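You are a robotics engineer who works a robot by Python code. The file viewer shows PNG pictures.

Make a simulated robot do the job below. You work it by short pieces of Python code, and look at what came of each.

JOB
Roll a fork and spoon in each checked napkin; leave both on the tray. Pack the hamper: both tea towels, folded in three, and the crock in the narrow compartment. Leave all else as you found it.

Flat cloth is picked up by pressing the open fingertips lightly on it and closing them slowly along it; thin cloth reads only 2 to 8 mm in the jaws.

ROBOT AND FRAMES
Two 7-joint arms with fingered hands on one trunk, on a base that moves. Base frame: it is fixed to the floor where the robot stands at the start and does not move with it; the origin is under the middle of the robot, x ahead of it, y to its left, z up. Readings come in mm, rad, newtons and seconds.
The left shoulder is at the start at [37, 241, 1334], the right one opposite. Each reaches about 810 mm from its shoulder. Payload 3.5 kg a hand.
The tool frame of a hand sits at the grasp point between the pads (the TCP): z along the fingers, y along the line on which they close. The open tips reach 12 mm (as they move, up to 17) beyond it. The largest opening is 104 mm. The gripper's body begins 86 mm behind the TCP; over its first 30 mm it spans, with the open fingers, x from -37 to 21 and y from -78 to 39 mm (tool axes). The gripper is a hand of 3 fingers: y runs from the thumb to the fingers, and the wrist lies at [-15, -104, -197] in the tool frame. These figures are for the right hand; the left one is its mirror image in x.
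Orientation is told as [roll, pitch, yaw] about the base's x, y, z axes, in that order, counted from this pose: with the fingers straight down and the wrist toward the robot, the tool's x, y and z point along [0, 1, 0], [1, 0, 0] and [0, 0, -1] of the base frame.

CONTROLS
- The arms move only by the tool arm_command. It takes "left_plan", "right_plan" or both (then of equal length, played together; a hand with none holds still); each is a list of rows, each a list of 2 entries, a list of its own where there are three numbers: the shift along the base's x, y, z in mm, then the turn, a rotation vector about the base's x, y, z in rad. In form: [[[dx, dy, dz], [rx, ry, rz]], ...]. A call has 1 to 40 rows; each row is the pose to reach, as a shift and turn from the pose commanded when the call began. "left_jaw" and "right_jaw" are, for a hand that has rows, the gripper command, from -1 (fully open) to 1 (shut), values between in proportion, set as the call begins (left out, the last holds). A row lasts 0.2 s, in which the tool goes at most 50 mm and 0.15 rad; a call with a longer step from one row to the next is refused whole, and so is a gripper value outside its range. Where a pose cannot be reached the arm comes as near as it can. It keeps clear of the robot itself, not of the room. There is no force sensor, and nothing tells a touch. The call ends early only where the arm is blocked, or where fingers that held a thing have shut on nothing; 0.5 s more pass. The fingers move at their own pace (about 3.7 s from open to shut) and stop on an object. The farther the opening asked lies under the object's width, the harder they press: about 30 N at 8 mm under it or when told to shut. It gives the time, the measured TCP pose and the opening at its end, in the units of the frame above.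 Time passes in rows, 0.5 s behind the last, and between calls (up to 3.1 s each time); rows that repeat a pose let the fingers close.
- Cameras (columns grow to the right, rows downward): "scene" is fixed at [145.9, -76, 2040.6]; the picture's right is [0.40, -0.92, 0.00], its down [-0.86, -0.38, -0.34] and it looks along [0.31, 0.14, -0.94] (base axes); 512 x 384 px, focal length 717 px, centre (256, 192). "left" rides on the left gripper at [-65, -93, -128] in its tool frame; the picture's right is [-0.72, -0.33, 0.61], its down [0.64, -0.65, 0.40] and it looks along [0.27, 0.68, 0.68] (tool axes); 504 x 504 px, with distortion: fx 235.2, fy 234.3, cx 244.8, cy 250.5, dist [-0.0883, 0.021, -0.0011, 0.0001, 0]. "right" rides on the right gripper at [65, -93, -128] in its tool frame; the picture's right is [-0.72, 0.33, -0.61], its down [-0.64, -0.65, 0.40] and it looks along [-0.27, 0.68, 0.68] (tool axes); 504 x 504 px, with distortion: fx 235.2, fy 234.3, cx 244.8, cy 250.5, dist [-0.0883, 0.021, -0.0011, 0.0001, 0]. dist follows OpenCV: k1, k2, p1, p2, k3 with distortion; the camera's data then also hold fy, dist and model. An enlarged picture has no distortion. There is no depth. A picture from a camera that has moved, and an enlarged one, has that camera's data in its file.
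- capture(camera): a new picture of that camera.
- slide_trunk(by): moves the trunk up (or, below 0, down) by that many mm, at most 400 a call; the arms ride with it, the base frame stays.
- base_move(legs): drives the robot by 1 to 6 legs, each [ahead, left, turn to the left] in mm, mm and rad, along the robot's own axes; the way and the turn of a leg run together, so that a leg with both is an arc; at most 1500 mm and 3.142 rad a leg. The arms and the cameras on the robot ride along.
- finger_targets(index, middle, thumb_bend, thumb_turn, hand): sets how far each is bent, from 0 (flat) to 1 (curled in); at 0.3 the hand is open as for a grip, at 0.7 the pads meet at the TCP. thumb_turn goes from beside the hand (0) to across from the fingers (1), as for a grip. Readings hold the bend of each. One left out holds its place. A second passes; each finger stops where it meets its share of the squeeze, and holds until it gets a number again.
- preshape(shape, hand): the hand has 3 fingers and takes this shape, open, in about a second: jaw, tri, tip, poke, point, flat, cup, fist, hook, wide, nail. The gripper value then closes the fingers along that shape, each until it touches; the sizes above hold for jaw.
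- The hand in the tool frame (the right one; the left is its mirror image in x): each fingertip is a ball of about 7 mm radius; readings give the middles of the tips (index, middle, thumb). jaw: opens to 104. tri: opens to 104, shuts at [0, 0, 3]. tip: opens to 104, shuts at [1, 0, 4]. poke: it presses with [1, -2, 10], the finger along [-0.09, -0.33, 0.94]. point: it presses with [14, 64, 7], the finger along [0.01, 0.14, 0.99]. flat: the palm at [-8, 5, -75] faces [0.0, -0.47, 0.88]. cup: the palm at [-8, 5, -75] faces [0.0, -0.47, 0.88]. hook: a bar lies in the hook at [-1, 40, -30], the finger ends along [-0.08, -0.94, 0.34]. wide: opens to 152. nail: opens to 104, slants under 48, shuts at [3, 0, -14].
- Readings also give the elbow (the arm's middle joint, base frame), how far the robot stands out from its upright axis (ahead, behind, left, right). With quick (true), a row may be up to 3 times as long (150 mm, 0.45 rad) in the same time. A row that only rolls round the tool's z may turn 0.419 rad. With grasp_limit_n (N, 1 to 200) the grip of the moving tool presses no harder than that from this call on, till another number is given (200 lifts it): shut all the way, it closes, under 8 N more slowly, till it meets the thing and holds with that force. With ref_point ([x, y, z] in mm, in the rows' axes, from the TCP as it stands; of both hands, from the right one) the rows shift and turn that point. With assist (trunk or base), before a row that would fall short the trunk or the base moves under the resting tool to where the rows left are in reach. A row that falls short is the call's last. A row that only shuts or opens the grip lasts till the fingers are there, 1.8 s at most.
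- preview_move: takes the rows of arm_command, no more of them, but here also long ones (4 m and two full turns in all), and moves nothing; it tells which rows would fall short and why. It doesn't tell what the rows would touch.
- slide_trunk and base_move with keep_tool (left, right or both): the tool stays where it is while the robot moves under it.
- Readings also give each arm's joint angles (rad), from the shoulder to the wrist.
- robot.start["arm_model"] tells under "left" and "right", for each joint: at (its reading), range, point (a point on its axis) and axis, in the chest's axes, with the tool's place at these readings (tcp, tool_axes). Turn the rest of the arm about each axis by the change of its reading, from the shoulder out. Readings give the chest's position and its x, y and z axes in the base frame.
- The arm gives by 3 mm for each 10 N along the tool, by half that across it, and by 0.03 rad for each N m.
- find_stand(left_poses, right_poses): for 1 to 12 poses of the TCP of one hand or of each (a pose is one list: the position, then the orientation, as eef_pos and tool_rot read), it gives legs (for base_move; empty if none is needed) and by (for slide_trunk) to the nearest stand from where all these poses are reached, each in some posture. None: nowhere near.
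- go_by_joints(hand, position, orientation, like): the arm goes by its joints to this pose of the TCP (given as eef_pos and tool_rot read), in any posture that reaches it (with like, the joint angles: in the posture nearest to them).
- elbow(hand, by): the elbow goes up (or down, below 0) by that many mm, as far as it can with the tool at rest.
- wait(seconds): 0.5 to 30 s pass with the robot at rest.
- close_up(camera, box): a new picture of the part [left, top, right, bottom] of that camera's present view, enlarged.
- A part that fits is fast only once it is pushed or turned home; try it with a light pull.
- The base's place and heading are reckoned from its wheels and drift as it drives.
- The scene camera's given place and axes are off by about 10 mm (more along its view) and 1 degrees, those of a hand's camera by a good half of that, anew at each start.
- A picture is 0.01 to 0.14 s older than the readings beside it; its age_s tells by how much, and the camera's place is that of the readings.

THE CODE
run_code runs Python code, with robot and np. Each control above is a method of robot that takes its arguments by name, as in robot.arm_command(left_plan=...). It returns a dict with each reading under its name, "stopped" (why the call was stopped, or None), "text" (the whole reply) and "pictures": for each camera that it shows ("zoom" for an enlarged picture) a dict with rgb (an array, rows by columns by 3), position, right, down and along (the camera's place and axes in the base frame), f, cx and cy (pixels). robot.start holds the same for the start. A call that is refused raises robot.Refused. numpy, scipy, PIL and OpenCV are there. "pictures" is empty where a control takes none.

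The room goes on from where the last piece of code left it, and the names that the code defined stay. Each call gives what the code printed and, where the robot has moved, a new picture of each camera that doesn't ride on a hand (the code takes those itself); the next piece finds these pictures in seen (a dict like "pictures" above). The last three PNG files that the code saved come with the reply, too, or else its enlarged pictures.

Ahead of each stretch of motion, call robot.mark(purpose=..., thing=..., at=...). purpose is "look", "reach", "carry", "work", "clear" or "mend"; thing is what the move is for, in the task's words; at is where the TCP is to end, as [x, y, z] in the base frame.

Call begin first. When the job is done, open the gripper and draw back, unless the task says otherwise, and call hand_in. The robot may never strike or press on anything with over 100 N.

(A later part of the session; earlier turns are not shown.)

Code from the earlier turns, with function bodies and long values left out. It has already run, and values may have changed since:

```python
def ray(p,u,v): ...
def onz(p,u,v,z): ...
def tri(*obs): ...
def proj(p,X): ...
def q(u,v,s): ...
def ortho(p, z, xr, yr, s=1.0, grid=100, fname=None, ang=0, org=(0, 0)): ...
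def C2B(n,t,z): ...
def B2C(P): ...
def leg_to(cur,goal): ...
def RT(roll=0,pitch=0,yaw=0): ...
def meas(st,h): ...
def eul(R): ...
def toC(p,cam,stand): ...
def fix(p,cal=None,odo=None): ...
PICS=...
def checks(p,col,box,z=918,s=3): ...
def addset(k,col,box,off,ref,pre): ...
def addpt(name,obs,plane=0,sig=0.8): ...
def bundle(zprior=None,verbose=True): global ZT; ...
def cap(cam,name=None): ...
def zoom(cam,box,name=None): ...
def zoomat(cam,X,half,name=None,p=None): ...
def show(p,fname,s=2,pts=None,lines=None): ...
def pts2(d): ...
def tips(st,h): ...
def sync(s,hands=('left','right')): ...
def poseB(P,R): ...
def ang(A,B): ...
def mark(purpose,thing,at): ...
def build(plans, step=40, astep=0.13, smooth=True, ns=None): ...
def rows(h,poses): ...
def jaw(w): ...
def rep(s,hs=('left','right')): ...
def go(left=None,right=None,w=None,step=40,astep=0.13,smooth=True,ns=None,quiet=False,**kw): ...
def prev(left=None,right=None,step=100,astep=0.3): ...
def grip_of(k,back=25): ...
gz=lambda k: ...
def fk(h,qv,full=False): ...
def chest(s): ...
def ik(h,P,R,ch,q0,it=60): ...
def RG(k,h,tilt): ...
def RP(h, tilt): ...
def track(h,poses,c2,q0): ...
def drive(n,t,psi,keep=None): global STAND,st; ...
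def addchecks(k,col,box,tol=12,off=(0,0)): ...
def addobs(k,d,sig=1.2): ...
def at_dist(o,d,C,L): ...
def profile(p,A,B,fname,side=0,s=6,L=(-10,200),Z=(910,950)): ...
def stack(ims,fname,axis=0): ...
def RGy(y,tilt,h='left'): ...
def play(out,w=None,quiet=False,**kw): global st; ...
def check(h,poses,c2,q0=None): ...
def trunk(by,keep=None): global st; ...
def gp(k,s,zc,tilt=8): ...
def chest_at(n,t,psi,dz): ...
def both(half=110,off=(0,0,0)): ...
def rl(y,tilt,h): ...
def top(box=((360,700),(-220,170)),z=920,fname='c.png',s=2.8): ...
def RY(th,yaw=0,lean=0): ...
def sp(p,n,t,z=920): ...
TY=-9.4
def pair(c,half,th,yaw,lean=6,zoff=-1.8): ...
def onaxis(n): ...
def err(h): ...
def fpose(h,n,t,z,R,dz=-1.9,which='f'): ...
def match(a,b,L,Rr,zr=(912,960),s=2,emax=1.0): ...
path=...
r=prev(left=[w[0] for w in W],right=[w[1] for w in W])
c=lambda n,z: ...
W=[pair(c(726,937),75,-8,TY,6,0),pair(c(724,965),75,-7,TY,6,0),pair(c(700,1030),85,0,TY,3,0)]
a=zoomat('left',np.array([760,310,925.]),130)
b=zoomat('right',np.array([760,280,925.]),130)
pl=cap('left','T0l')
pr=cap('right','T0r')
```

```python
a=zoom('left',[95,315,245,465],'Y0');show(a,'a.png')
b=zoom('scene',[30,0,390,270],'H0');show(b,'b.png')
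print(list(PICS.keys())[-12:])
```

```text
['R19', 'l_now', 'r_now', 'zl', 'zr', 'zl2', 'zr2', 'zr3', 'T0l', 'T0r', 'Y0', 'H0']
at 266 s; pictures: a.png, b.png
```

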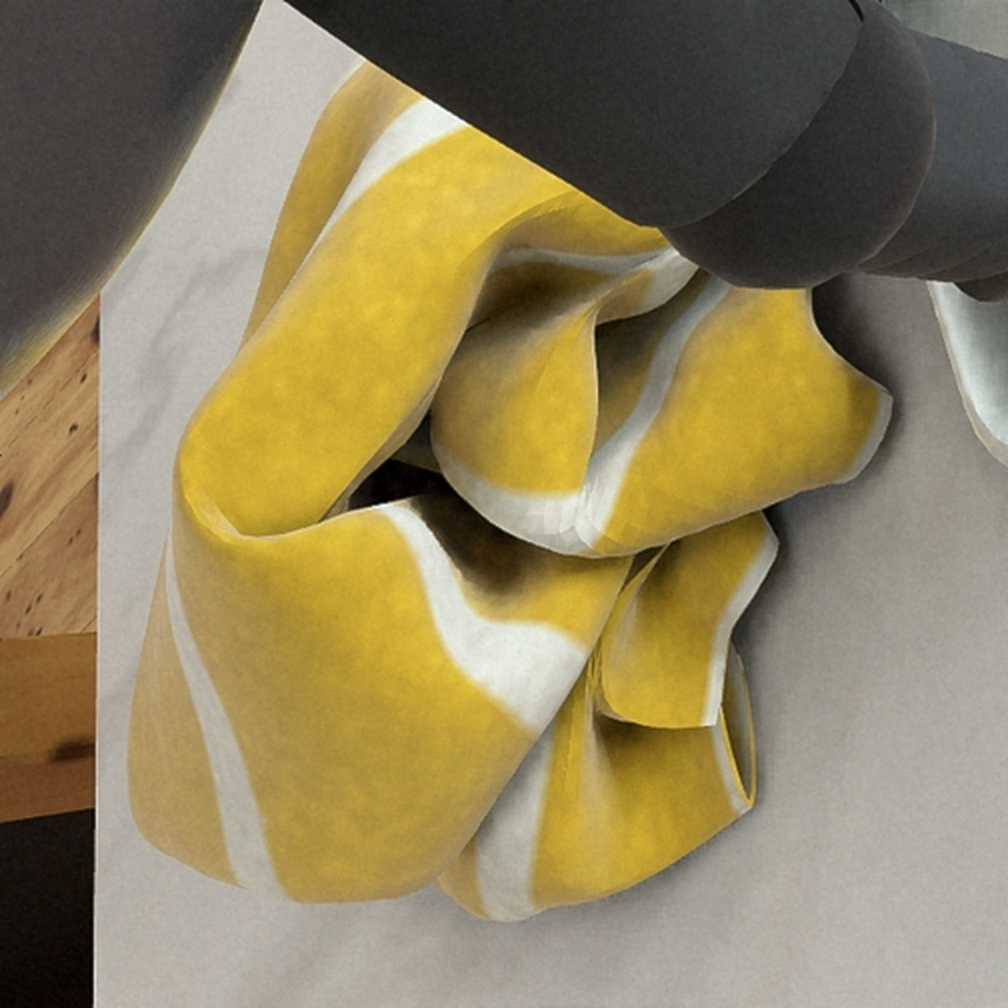

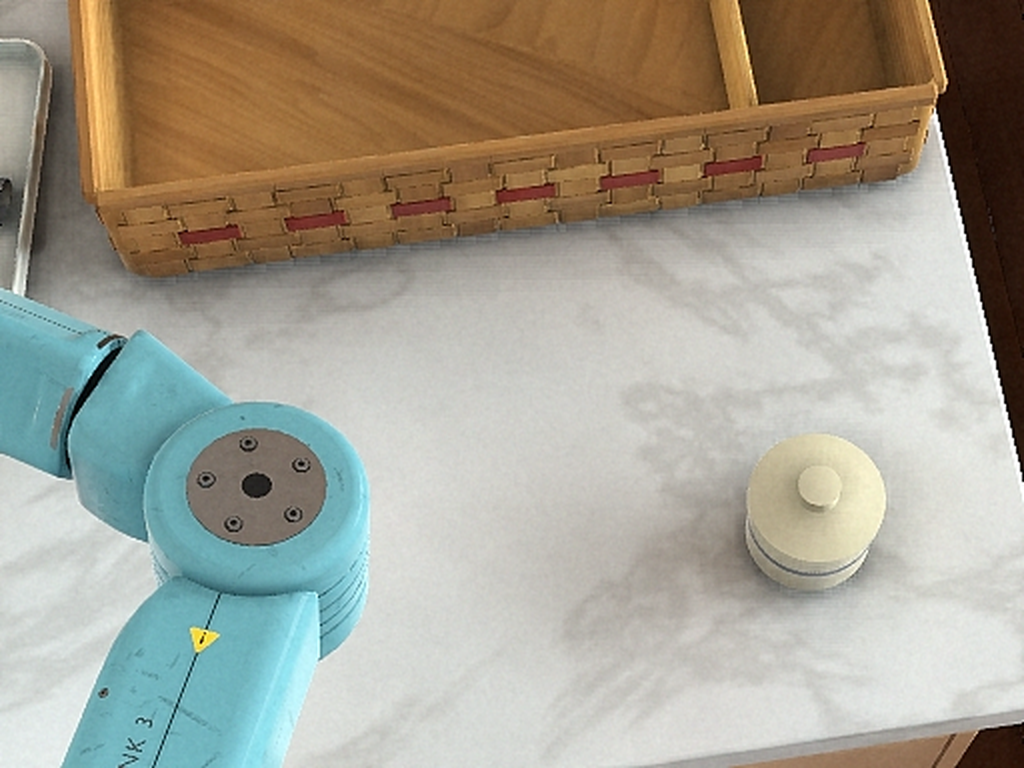

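```python
LW=[(np.array([620,520,1075.]),RY(3,-4)),(np.array([530,680,1075.]),RY(8,0))]
RW=[(np.array([580,290,1060.]),RY(0,8)),(np.array([490,440,1050.]),RY(0,32))]
r=prev(left=LW,right=RW)
if 'every row' in r['text']:
    mark('reach','green tea towel',LW[-1][0])
    ok=go(left=LW,right=RW,step=45,w=40)
pl=cap('left','G1l'); pr=cap('right','G1r')
show(pl,'c.png')
a=zoomat('left',np.array([530,625,945.]),125,'G1lz'); b=zoomat('right',np.array([530,625,945.]),110,'G1rz')
show(a,'a.png');show(b,'b.png')
```

```text
4 rows: every row is in reach
left fingertips at the last pose, as now bent (base frame): [[105.0, 871.0, 1066.0], [96.0, 886.0, 1066.0], [45.0, 839.0, 1077.0]]
right fingertips at the last pose, as now bent (base frame): [[180.0, 669.0, 1046.0], [196.0, 662.0, 1046.0], [157.0, 604.0, 1047.0]]
left [ 529.   679.9 1074.7] [-0.2  7.9 -0.1] err [-1.  -0.1 -0.3] w 40.5 tips [[-7.2, 26.7, 3.8], [11.0, 27.2, 3.7], [0.3, -27.7, 3.5]]
right [ 489.8  440.  1050.1] [-0.1  0.1 32.1] err [-0.2  0.   0.1] w 40.5 tips [[5.5, 27.6, 4.4], [-10.7, 27.1, 3.9], [-0.3, -27.9, 2.3]]
at 268 s; pictures: scene, c.png, a.png, b.png
```

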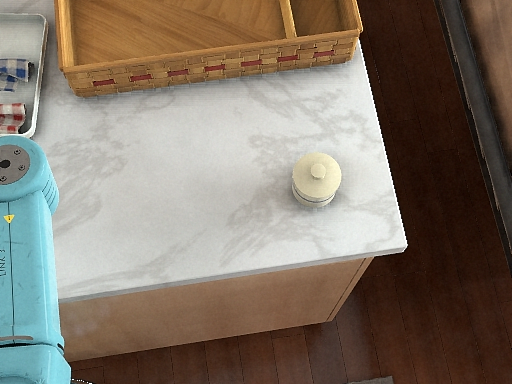

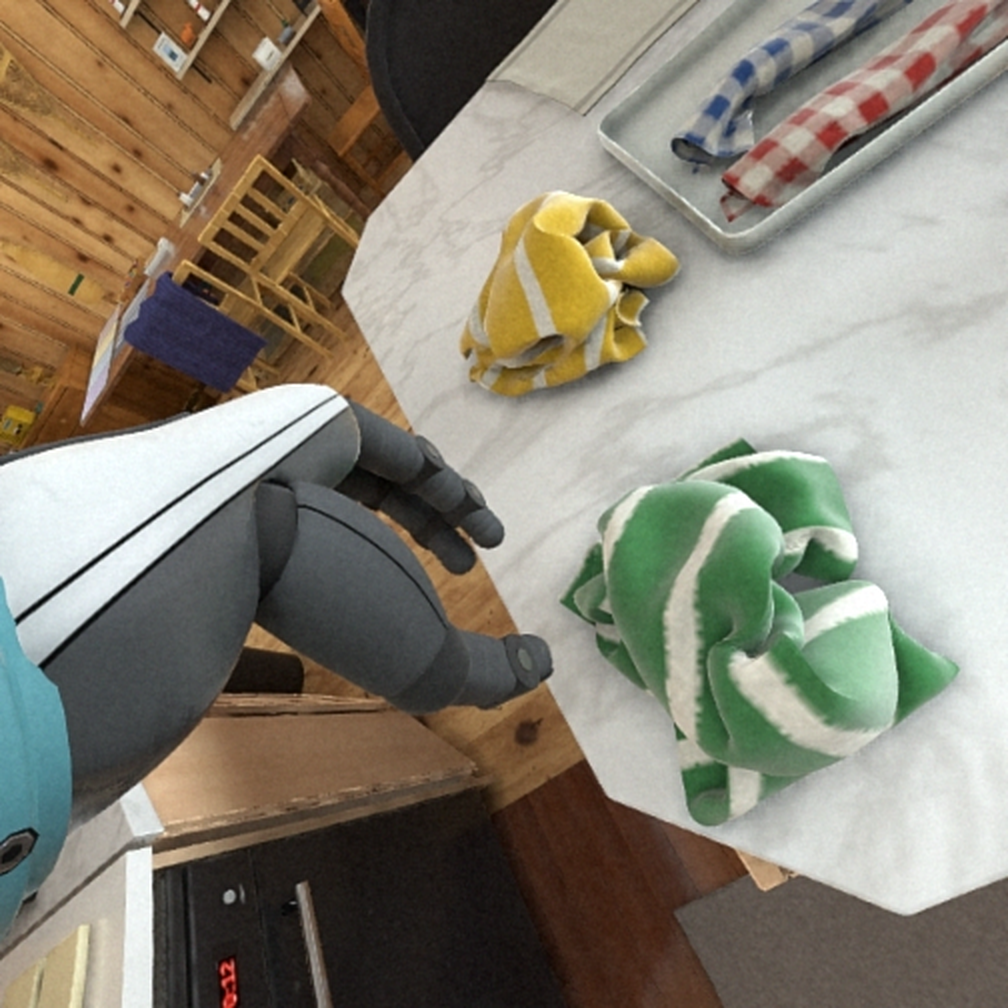

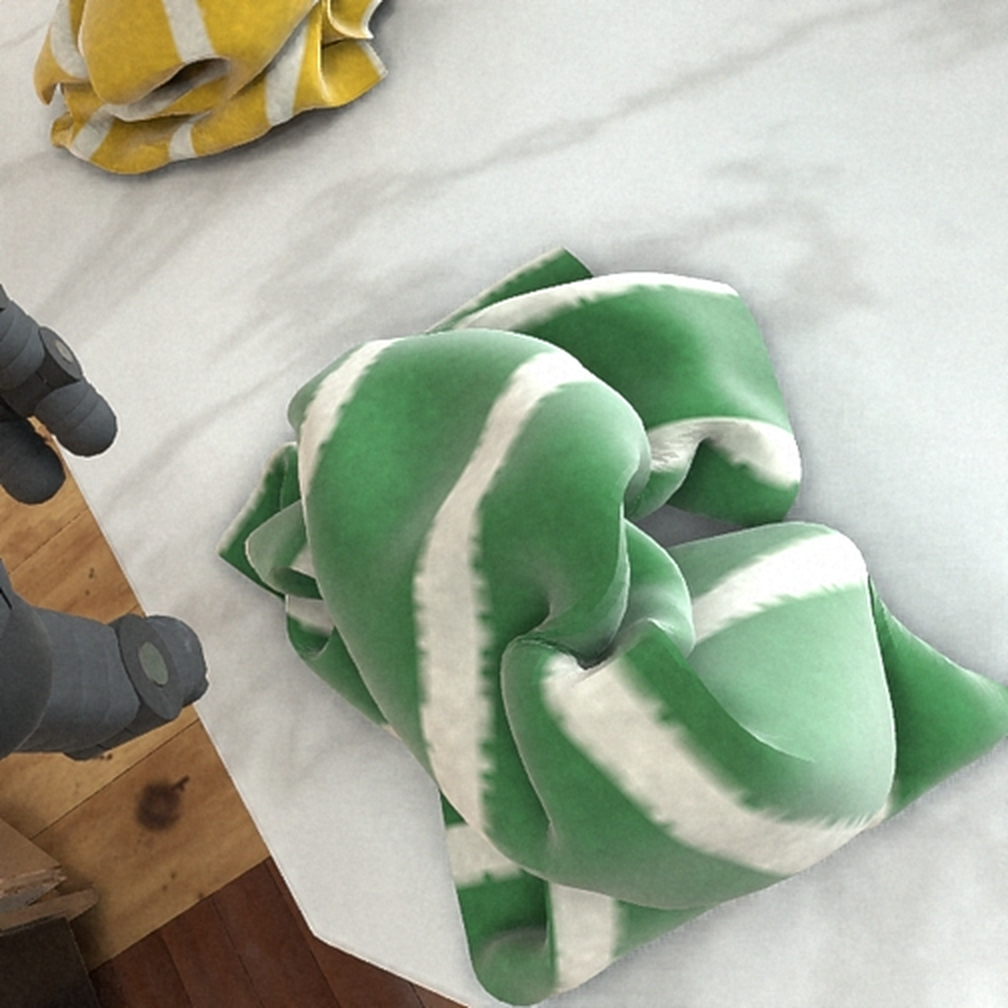

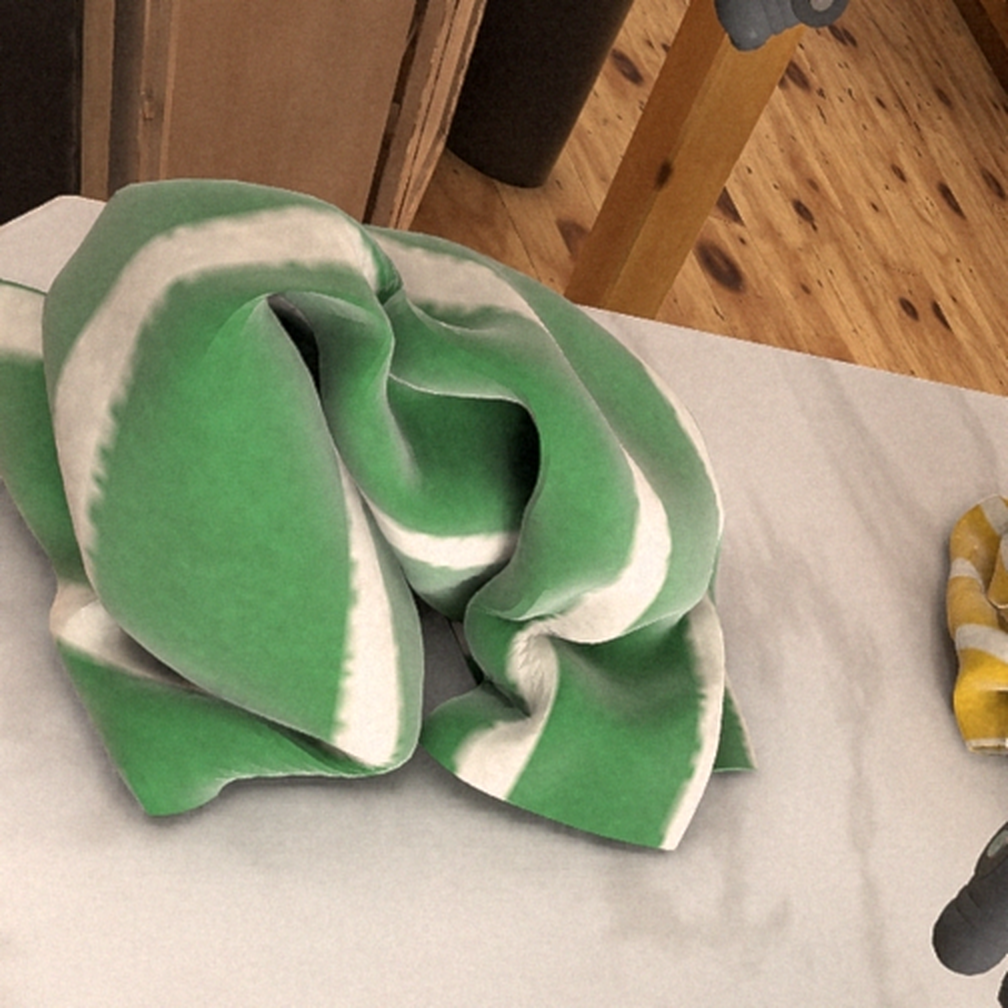

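```python
pl=fix(PICS['G1l']);pr=fix(PICS['G1r'])
print('C',tri((a,*q(562,248,2)),(b,*q(755,768,2))))
print('B',tri((a,*q(740,292,2)),(b,*q(675,850,2))))
print('A',tri((pl,*q(958,668,2)),(b,*q(150,815,2))))
print('k2',tri((a,*q(800,465,2)),(b,*q(487,788,2))))
print('lobe stripe',tri((a,*q(858,560,2)),(b,*q(365,755,2))))
print('D',onz(a,*q(220,553,2),918), 'counter corner',onz(a,*q(315,935,2),916),onz(pl,*q(343,292,2),916))
z1=zoom('left',[272,250,342,320],'G1D');show(z1,'a.png')
z2=zoom('left',[325,200,395,270],'G1C');show(z2,'b.png')
z3=zoomat('right',np.array([600,570,925.]),42,'G1Cr');show(z3,'c.png')
```

```text
C (array([585.249, 551.842, 918.702]), [0.2, 0.2])
B (array([539.836, 529.162, 922.333]), [2.0, 2.0])
A (array([425.73 , 562.916, 922.38 ]), [0.2, 0.2])
k2 (array([492.479, 555.692, 927.719]), [1.7, 1.7])
lobe stripe (array([466.229, 565.463, 934.556]), [0.5, 0.5])
D [574.062 711.555 918.   ] counter corner [456.759 750.861 916.   ] [1148.486  750.844  916.   ]
at 268 s; pictures: a.png, b.png, c.png
```

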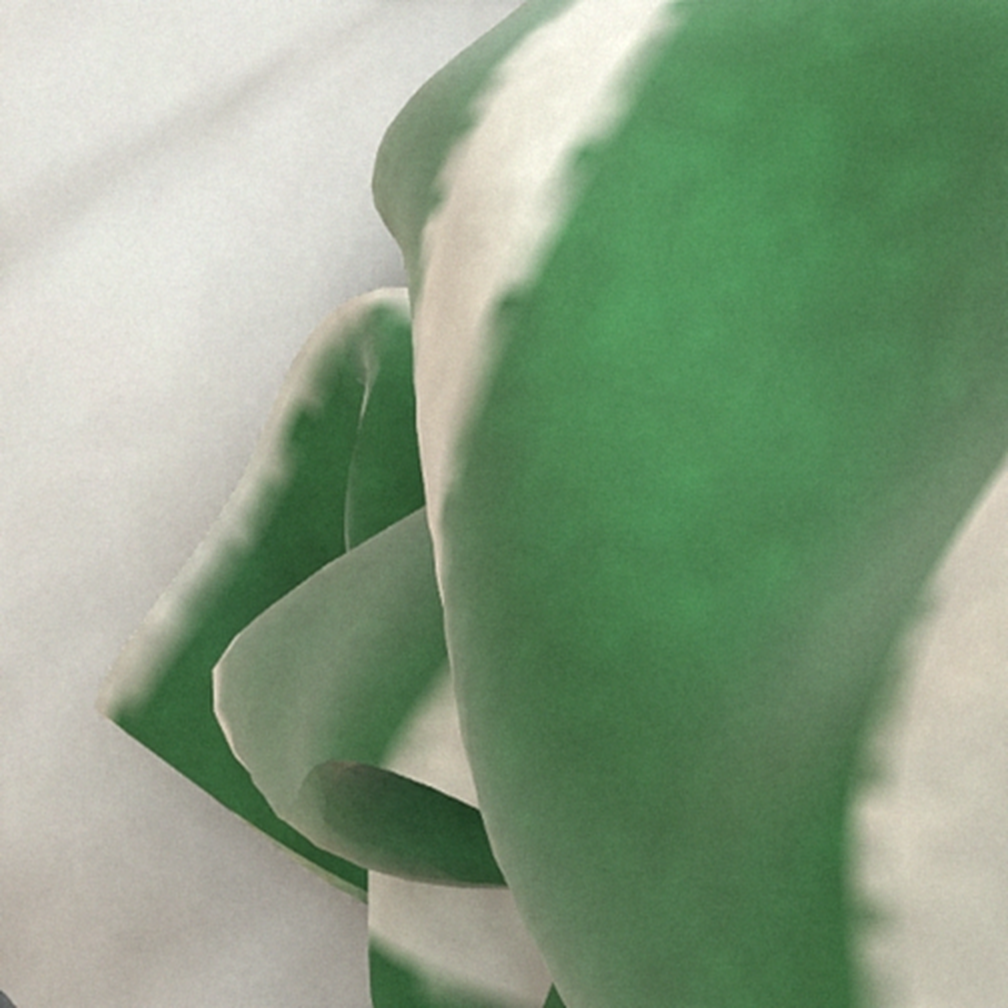

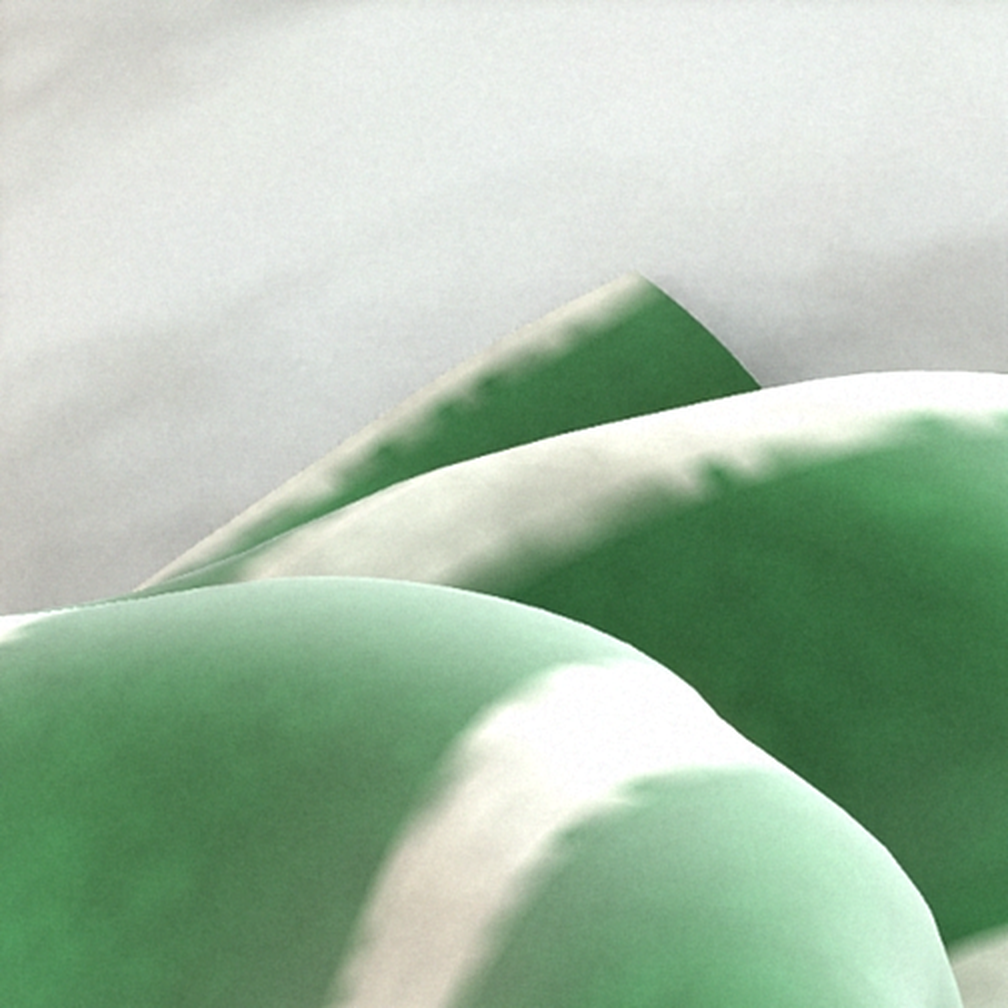

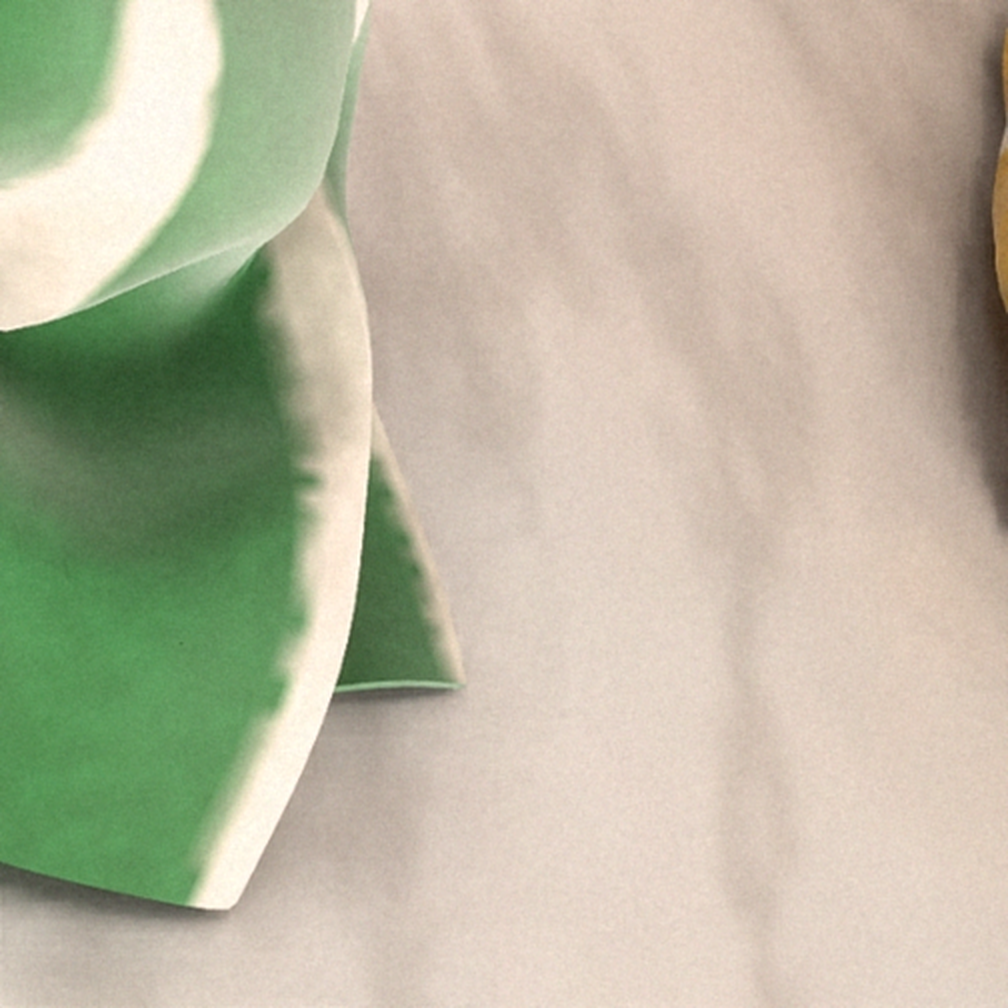

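```python
X=np.array([440,580,925.])
a=zoomat('left',X,48,'G1Al'); b=zoomat('right',X,48,'G1Ar')
g=[[n,t,916] for n in (400,420,440,460) for t in (540,560,580,600,620)]
show(a,'a.png',pts=g);show(b,'b.png',pts=g)
ortho(pl,920,(380,640),(500,760),3.5,grid=20,fname='c.png')
print(pl['position'],pr['position'])
```

```text
[ 454.157  614.385 1219.457] [ 382.652  445.408 1172.412]
at 268 s; pictures: a.png, b.png, c.png
```

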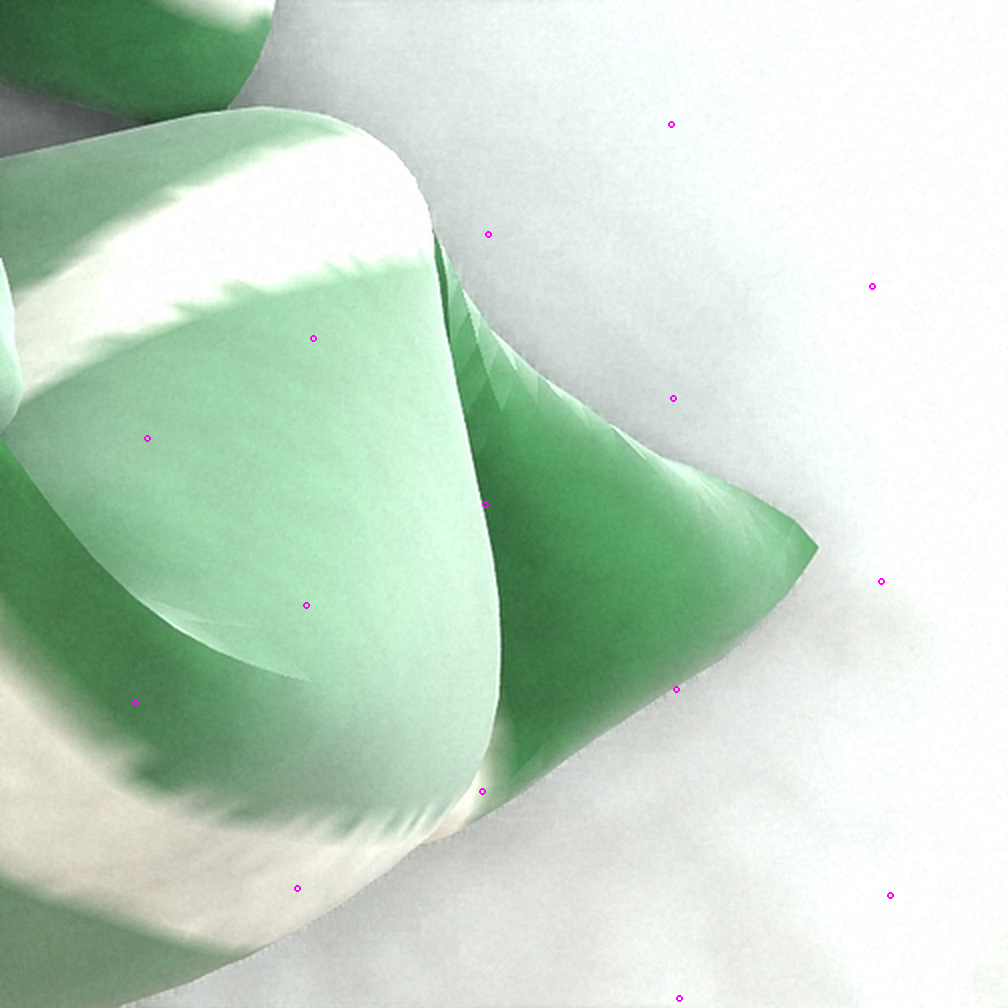

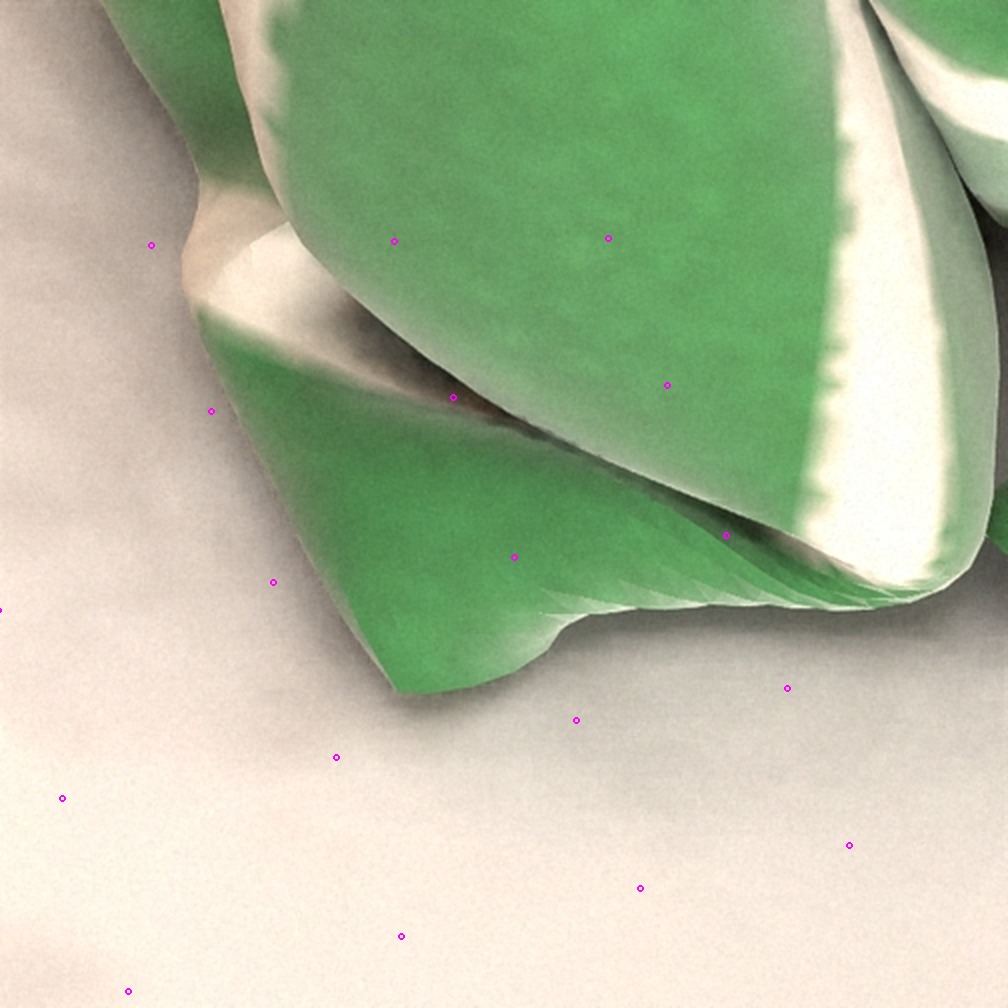

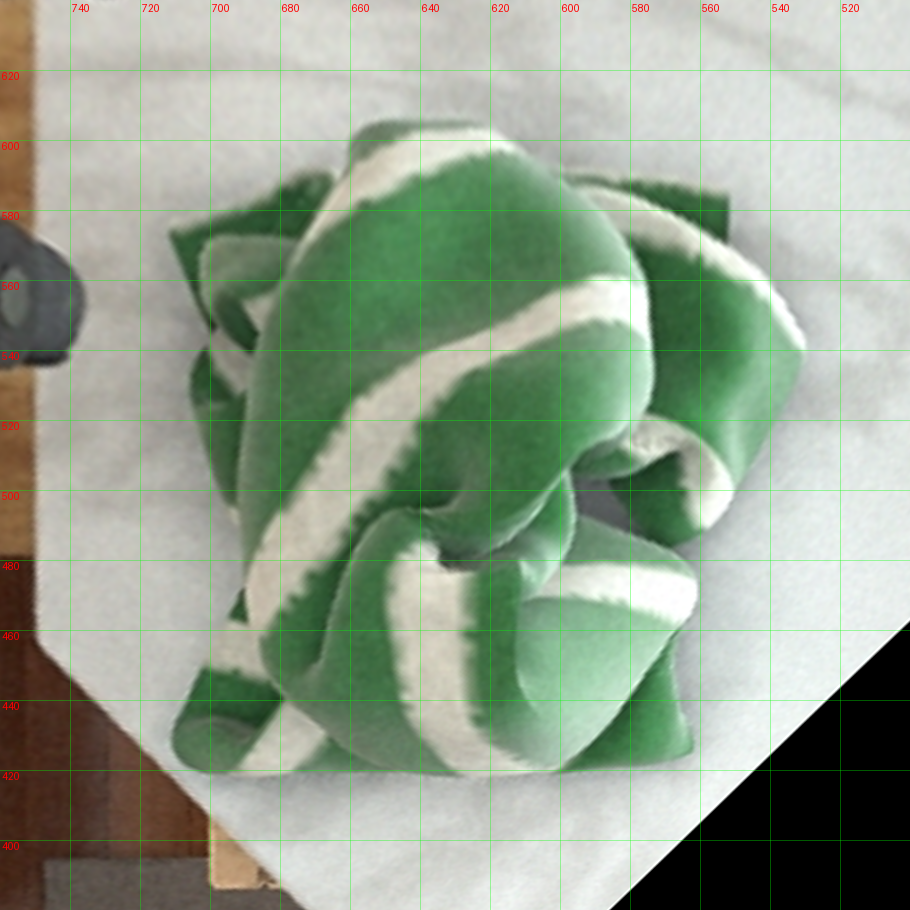

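```python
mark('reach','green tea towel',[600,565,925])
drive(95,480,0,keep='both')
pl=cap('left','G2l'); pr=cap('right','G2r')
a=zoomat('left',np.array([560,630,925.]),100,'G2lz'); b=zoomat('right',np.array([560,600,925.]),80,'G2rz')
pts=[[585.2,551.8,918.7],[574,711.5,918],[425.7,563,922.4]]
show(a,'a.png',pts=pts);show(b,'b.png',pts=pts)
```

```text
base [101.5 484.7   0. ] -0.2 None
left [ 529.3  683.7 1074.6] [-0.1  8.   0.2] err [0. 0. 0.] w 40.5 tips [[-7.2, 26.7, 3.8], [11.0, 27.2, 3.7], [0.3, -27.7, 3.5]]
right [ 490.   443.7 1050. ] [ 0.   0.  32.3] err [0. 0. 0.] w 40.5 tips [[5.5, 27.6, 4.4], [-10.7, 27.1, 3.9], [-0.3, -27.9, 2.3]]
at 272 s; pictures: scene, a.png, b.png
```

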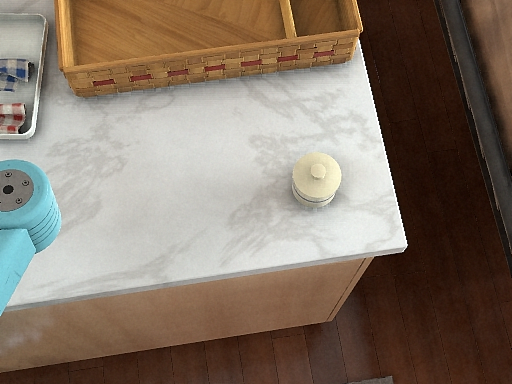

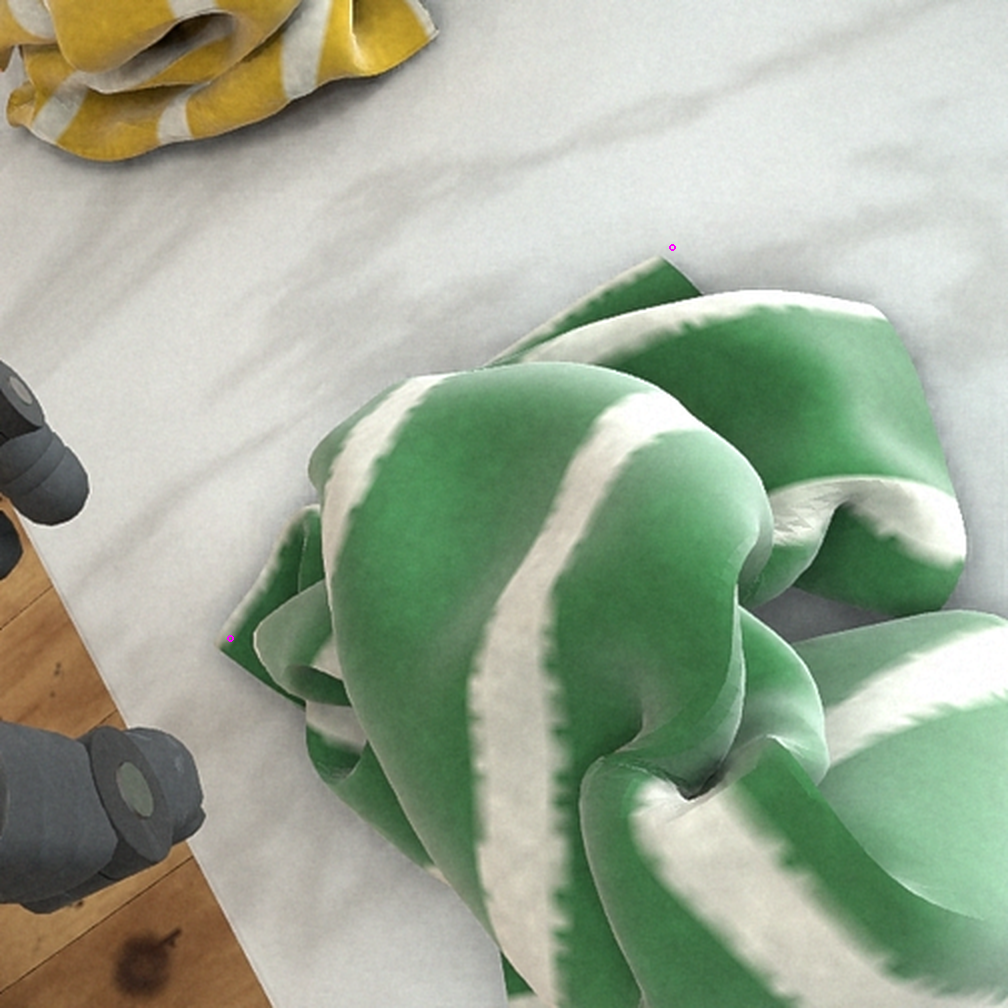

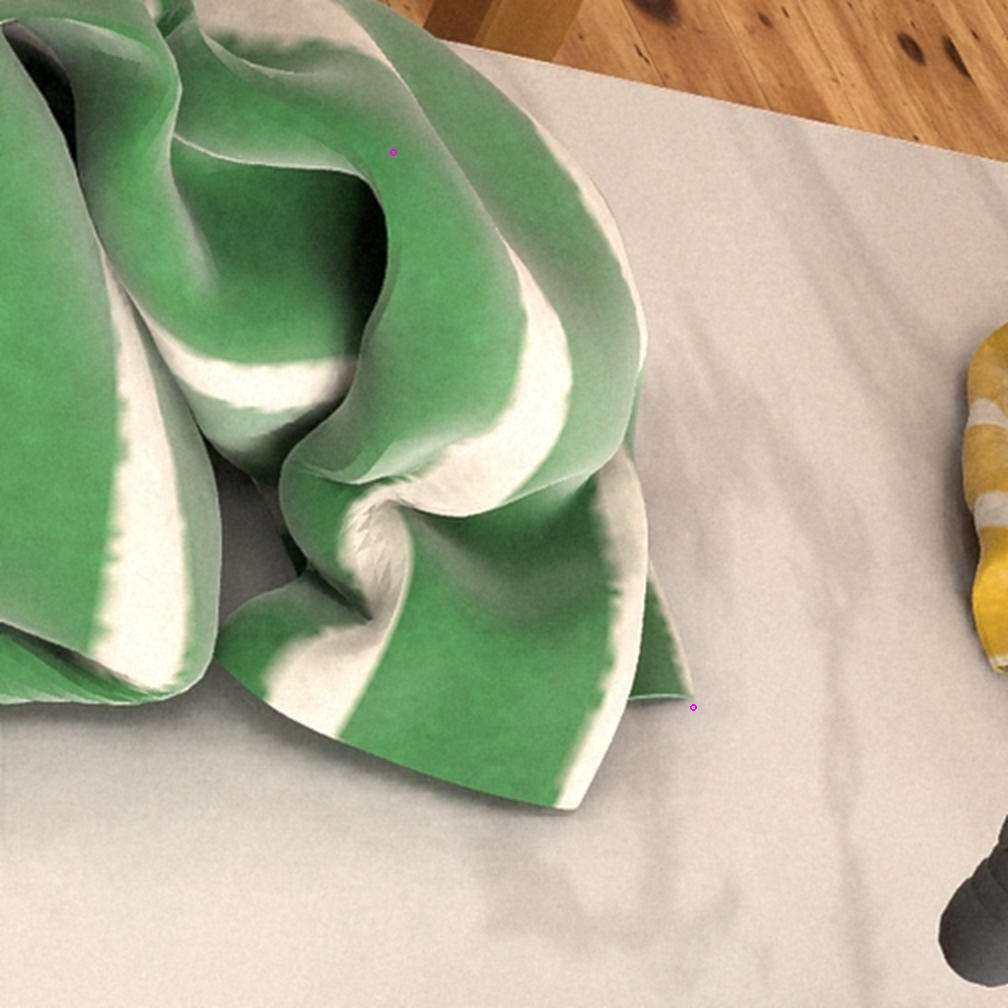

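```python
Cg,e=tri((a,*q(662,257,2)),(b,*q(693,697,2)));Dg=onz(a,*q(220,648,2),918.5);print(Cg,e,Dg)
RL=RY(-6,-12);RR=RY(-6,22)
tD=np.array([Dg[0]-2,Dg[1]-8]);tC=np.array([Cg[0]-7,Cg[1]+8])
Lh=fpose('left',tD[0]+14,tD[1]+8,975,RL,0,'t');Rh=fpose('right',tC[0]+14,tC[1]-6,975,RR,0,'t')
L0=fpose('left',*tD,920.8,RL,0,'t');R0=fpose('right',*tC,919.5,RR,0,'t')
L1=fpose('left',606,724,920.8,RL,0,'t');R1=fpose('right',606,490,919.5,RR,0,'t')
Lm=(Lh[0]+[-20,0,45],RY(0,-6));Rm=(Rh[0]+[-30,-25,40],RY(-3,26))
r=prev(left=[Lm,Lh,L0,L1],right=[Rm,Rh,R0,R1])
if 'every row' in r['text']:
    ok=go(left=[Lm,Lh],right=[Rm,Rh],step=[40,25],w=34)
a=zoomat('left',Dg,70,'G3lz'); b=zoomat('right',Cg,70,'G3rz')
show(a,'a.png',pts=[Dg,[*tD,918]]);show(b,'b.png',pts=[Cg,[*tC,918]])
```

```text
[585.703 554.841 918.552] [0.8, 0.8] [573.604 715.673 918.5  ]
5 rows: every row is in reach
left fingertips at the last pose, as now bent (base frame): [[167.0, 951.0, 926.0], [161.0, 967.0, 926.0], [114.0, 937.0, 921.0]]
right fingertips at the last pose, as now bent (base frame): [[267.0, 790.0, 923.0], [281.0, 780.0, 924.0], [241.0, 742.0, 919.0]]
left [612.8 709.9 981.6] [  1.2  -6.  -12.1] err [0.7 0.3 0.3] w 34.3 tips [[-6.0, 23.9, 3.9], [11.2, 23.8, 4.1], [0.9, -24.7, 2.9]]
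right [617.8 567.7 979.7] [-2.1 -5.3 22.2] err [-0.3  0.2 -0.3] w 32.9 tips [[6.1, 24.4, 4.4], [-11.2, 24.8, 4.0], [-1.1, -24.5, 2.6]]
at 274 s; pictures: scene, a.png, b.png
```

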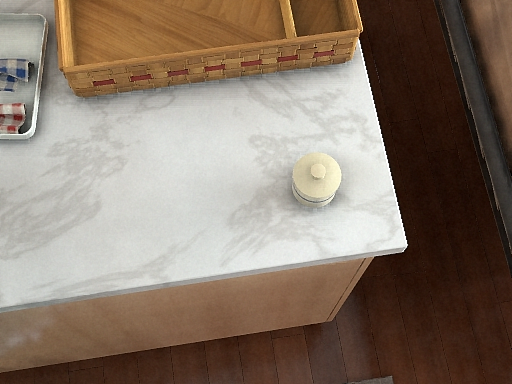

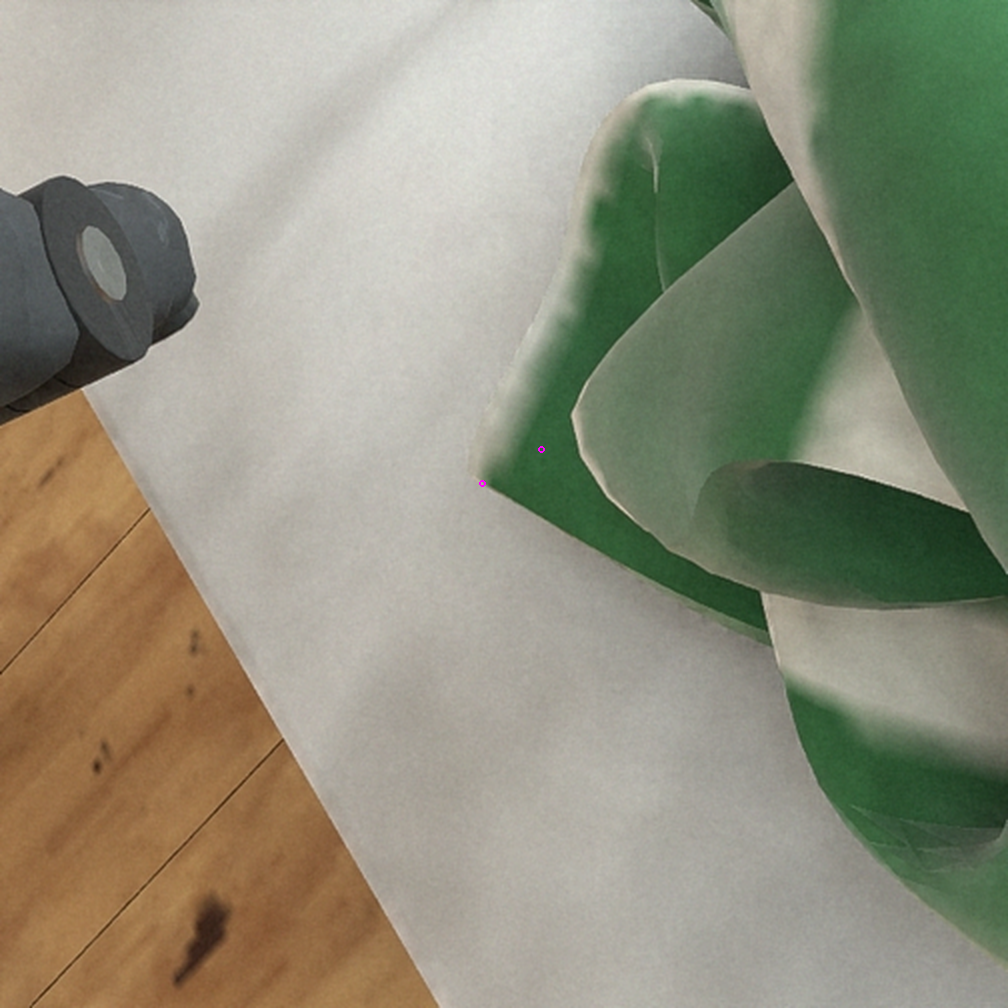

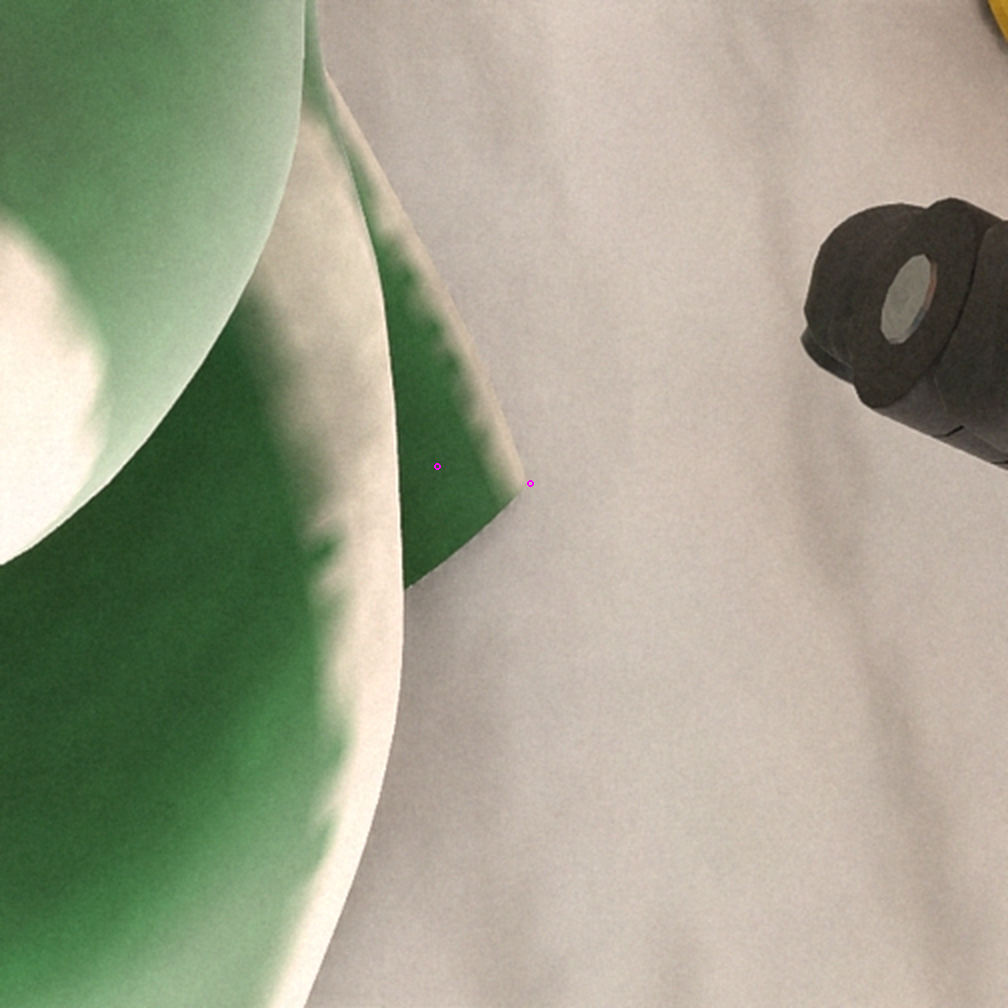

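```python
Lp=[(588,721,940),(581,715,928),(574.5,709.5,923.5),(574,709,920.6)];Rp=[(593,554,940),(585,558,927),(579.5,562.5,922.3),(579,563,919.3)]
ok=go(left=[fpose('left',*p,RL,0,'t') for p in Lp],right=[fpose('right',*p,RR,0,'t') for p in Rp],step=[20,10,6,3])
if ok:
    L1=fpose('left',612,724,920.6,RL,0,'t');R1=fpose('right',608,488,919.3,RY(-6,12),0,'t')
    mark('work','green tea towel',R1[0])
    ok=go(left=[L1],right=[R1],step=12)
pl=cap('left','G4l'); pr=cap('right','G4r')
show(pl,'a.png');show(pr,'b.png')
stack([ortho(pl,920,(440,680),(440,760),2,grid=20),ortho(pr,920,(440,680),(440,760),2,grid=20)],'c.png',0)
```

```text
left [597.9 703.2 929.1] [  1.2  -6.  -12.1] err [0.4 0.2 3.1] w 34.3 tips [[-6.0, 23.9, 3.9], [10.7, 24.4, 3.4], [0.8, -23.7, 2.6]]
right [601.1 573.2 927.8] [-2.2 -5.3 22.3] err [0.2 0.  3.6] w 35.1 tips [[6.1, 24.4, 4.4], [-11.2, 24.8, 4.0], [-1.1, -23.5, 2.5]]
left [633.2 716.5 929.2] [  1.   -5.9 -12.1] err [-1.4 -1.8  3.6] w 32.7 tips [[-6.0, 23.9, 3.9], [11.3, 23.7, 3.9], [0.3, -22.9, 2.7]]
right [629.1 496.3 928.9] [-0.9 -5.9 12.2] err [-1.3  2.4  4.7] w 34.0 tips [[6.1, 24.4, 4.4], [-11.2, 24.8, 4.0], [-1.5, -25.6, 3.2]]
at 278 s; pictures: scene, a.png, b.png, c.png
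```

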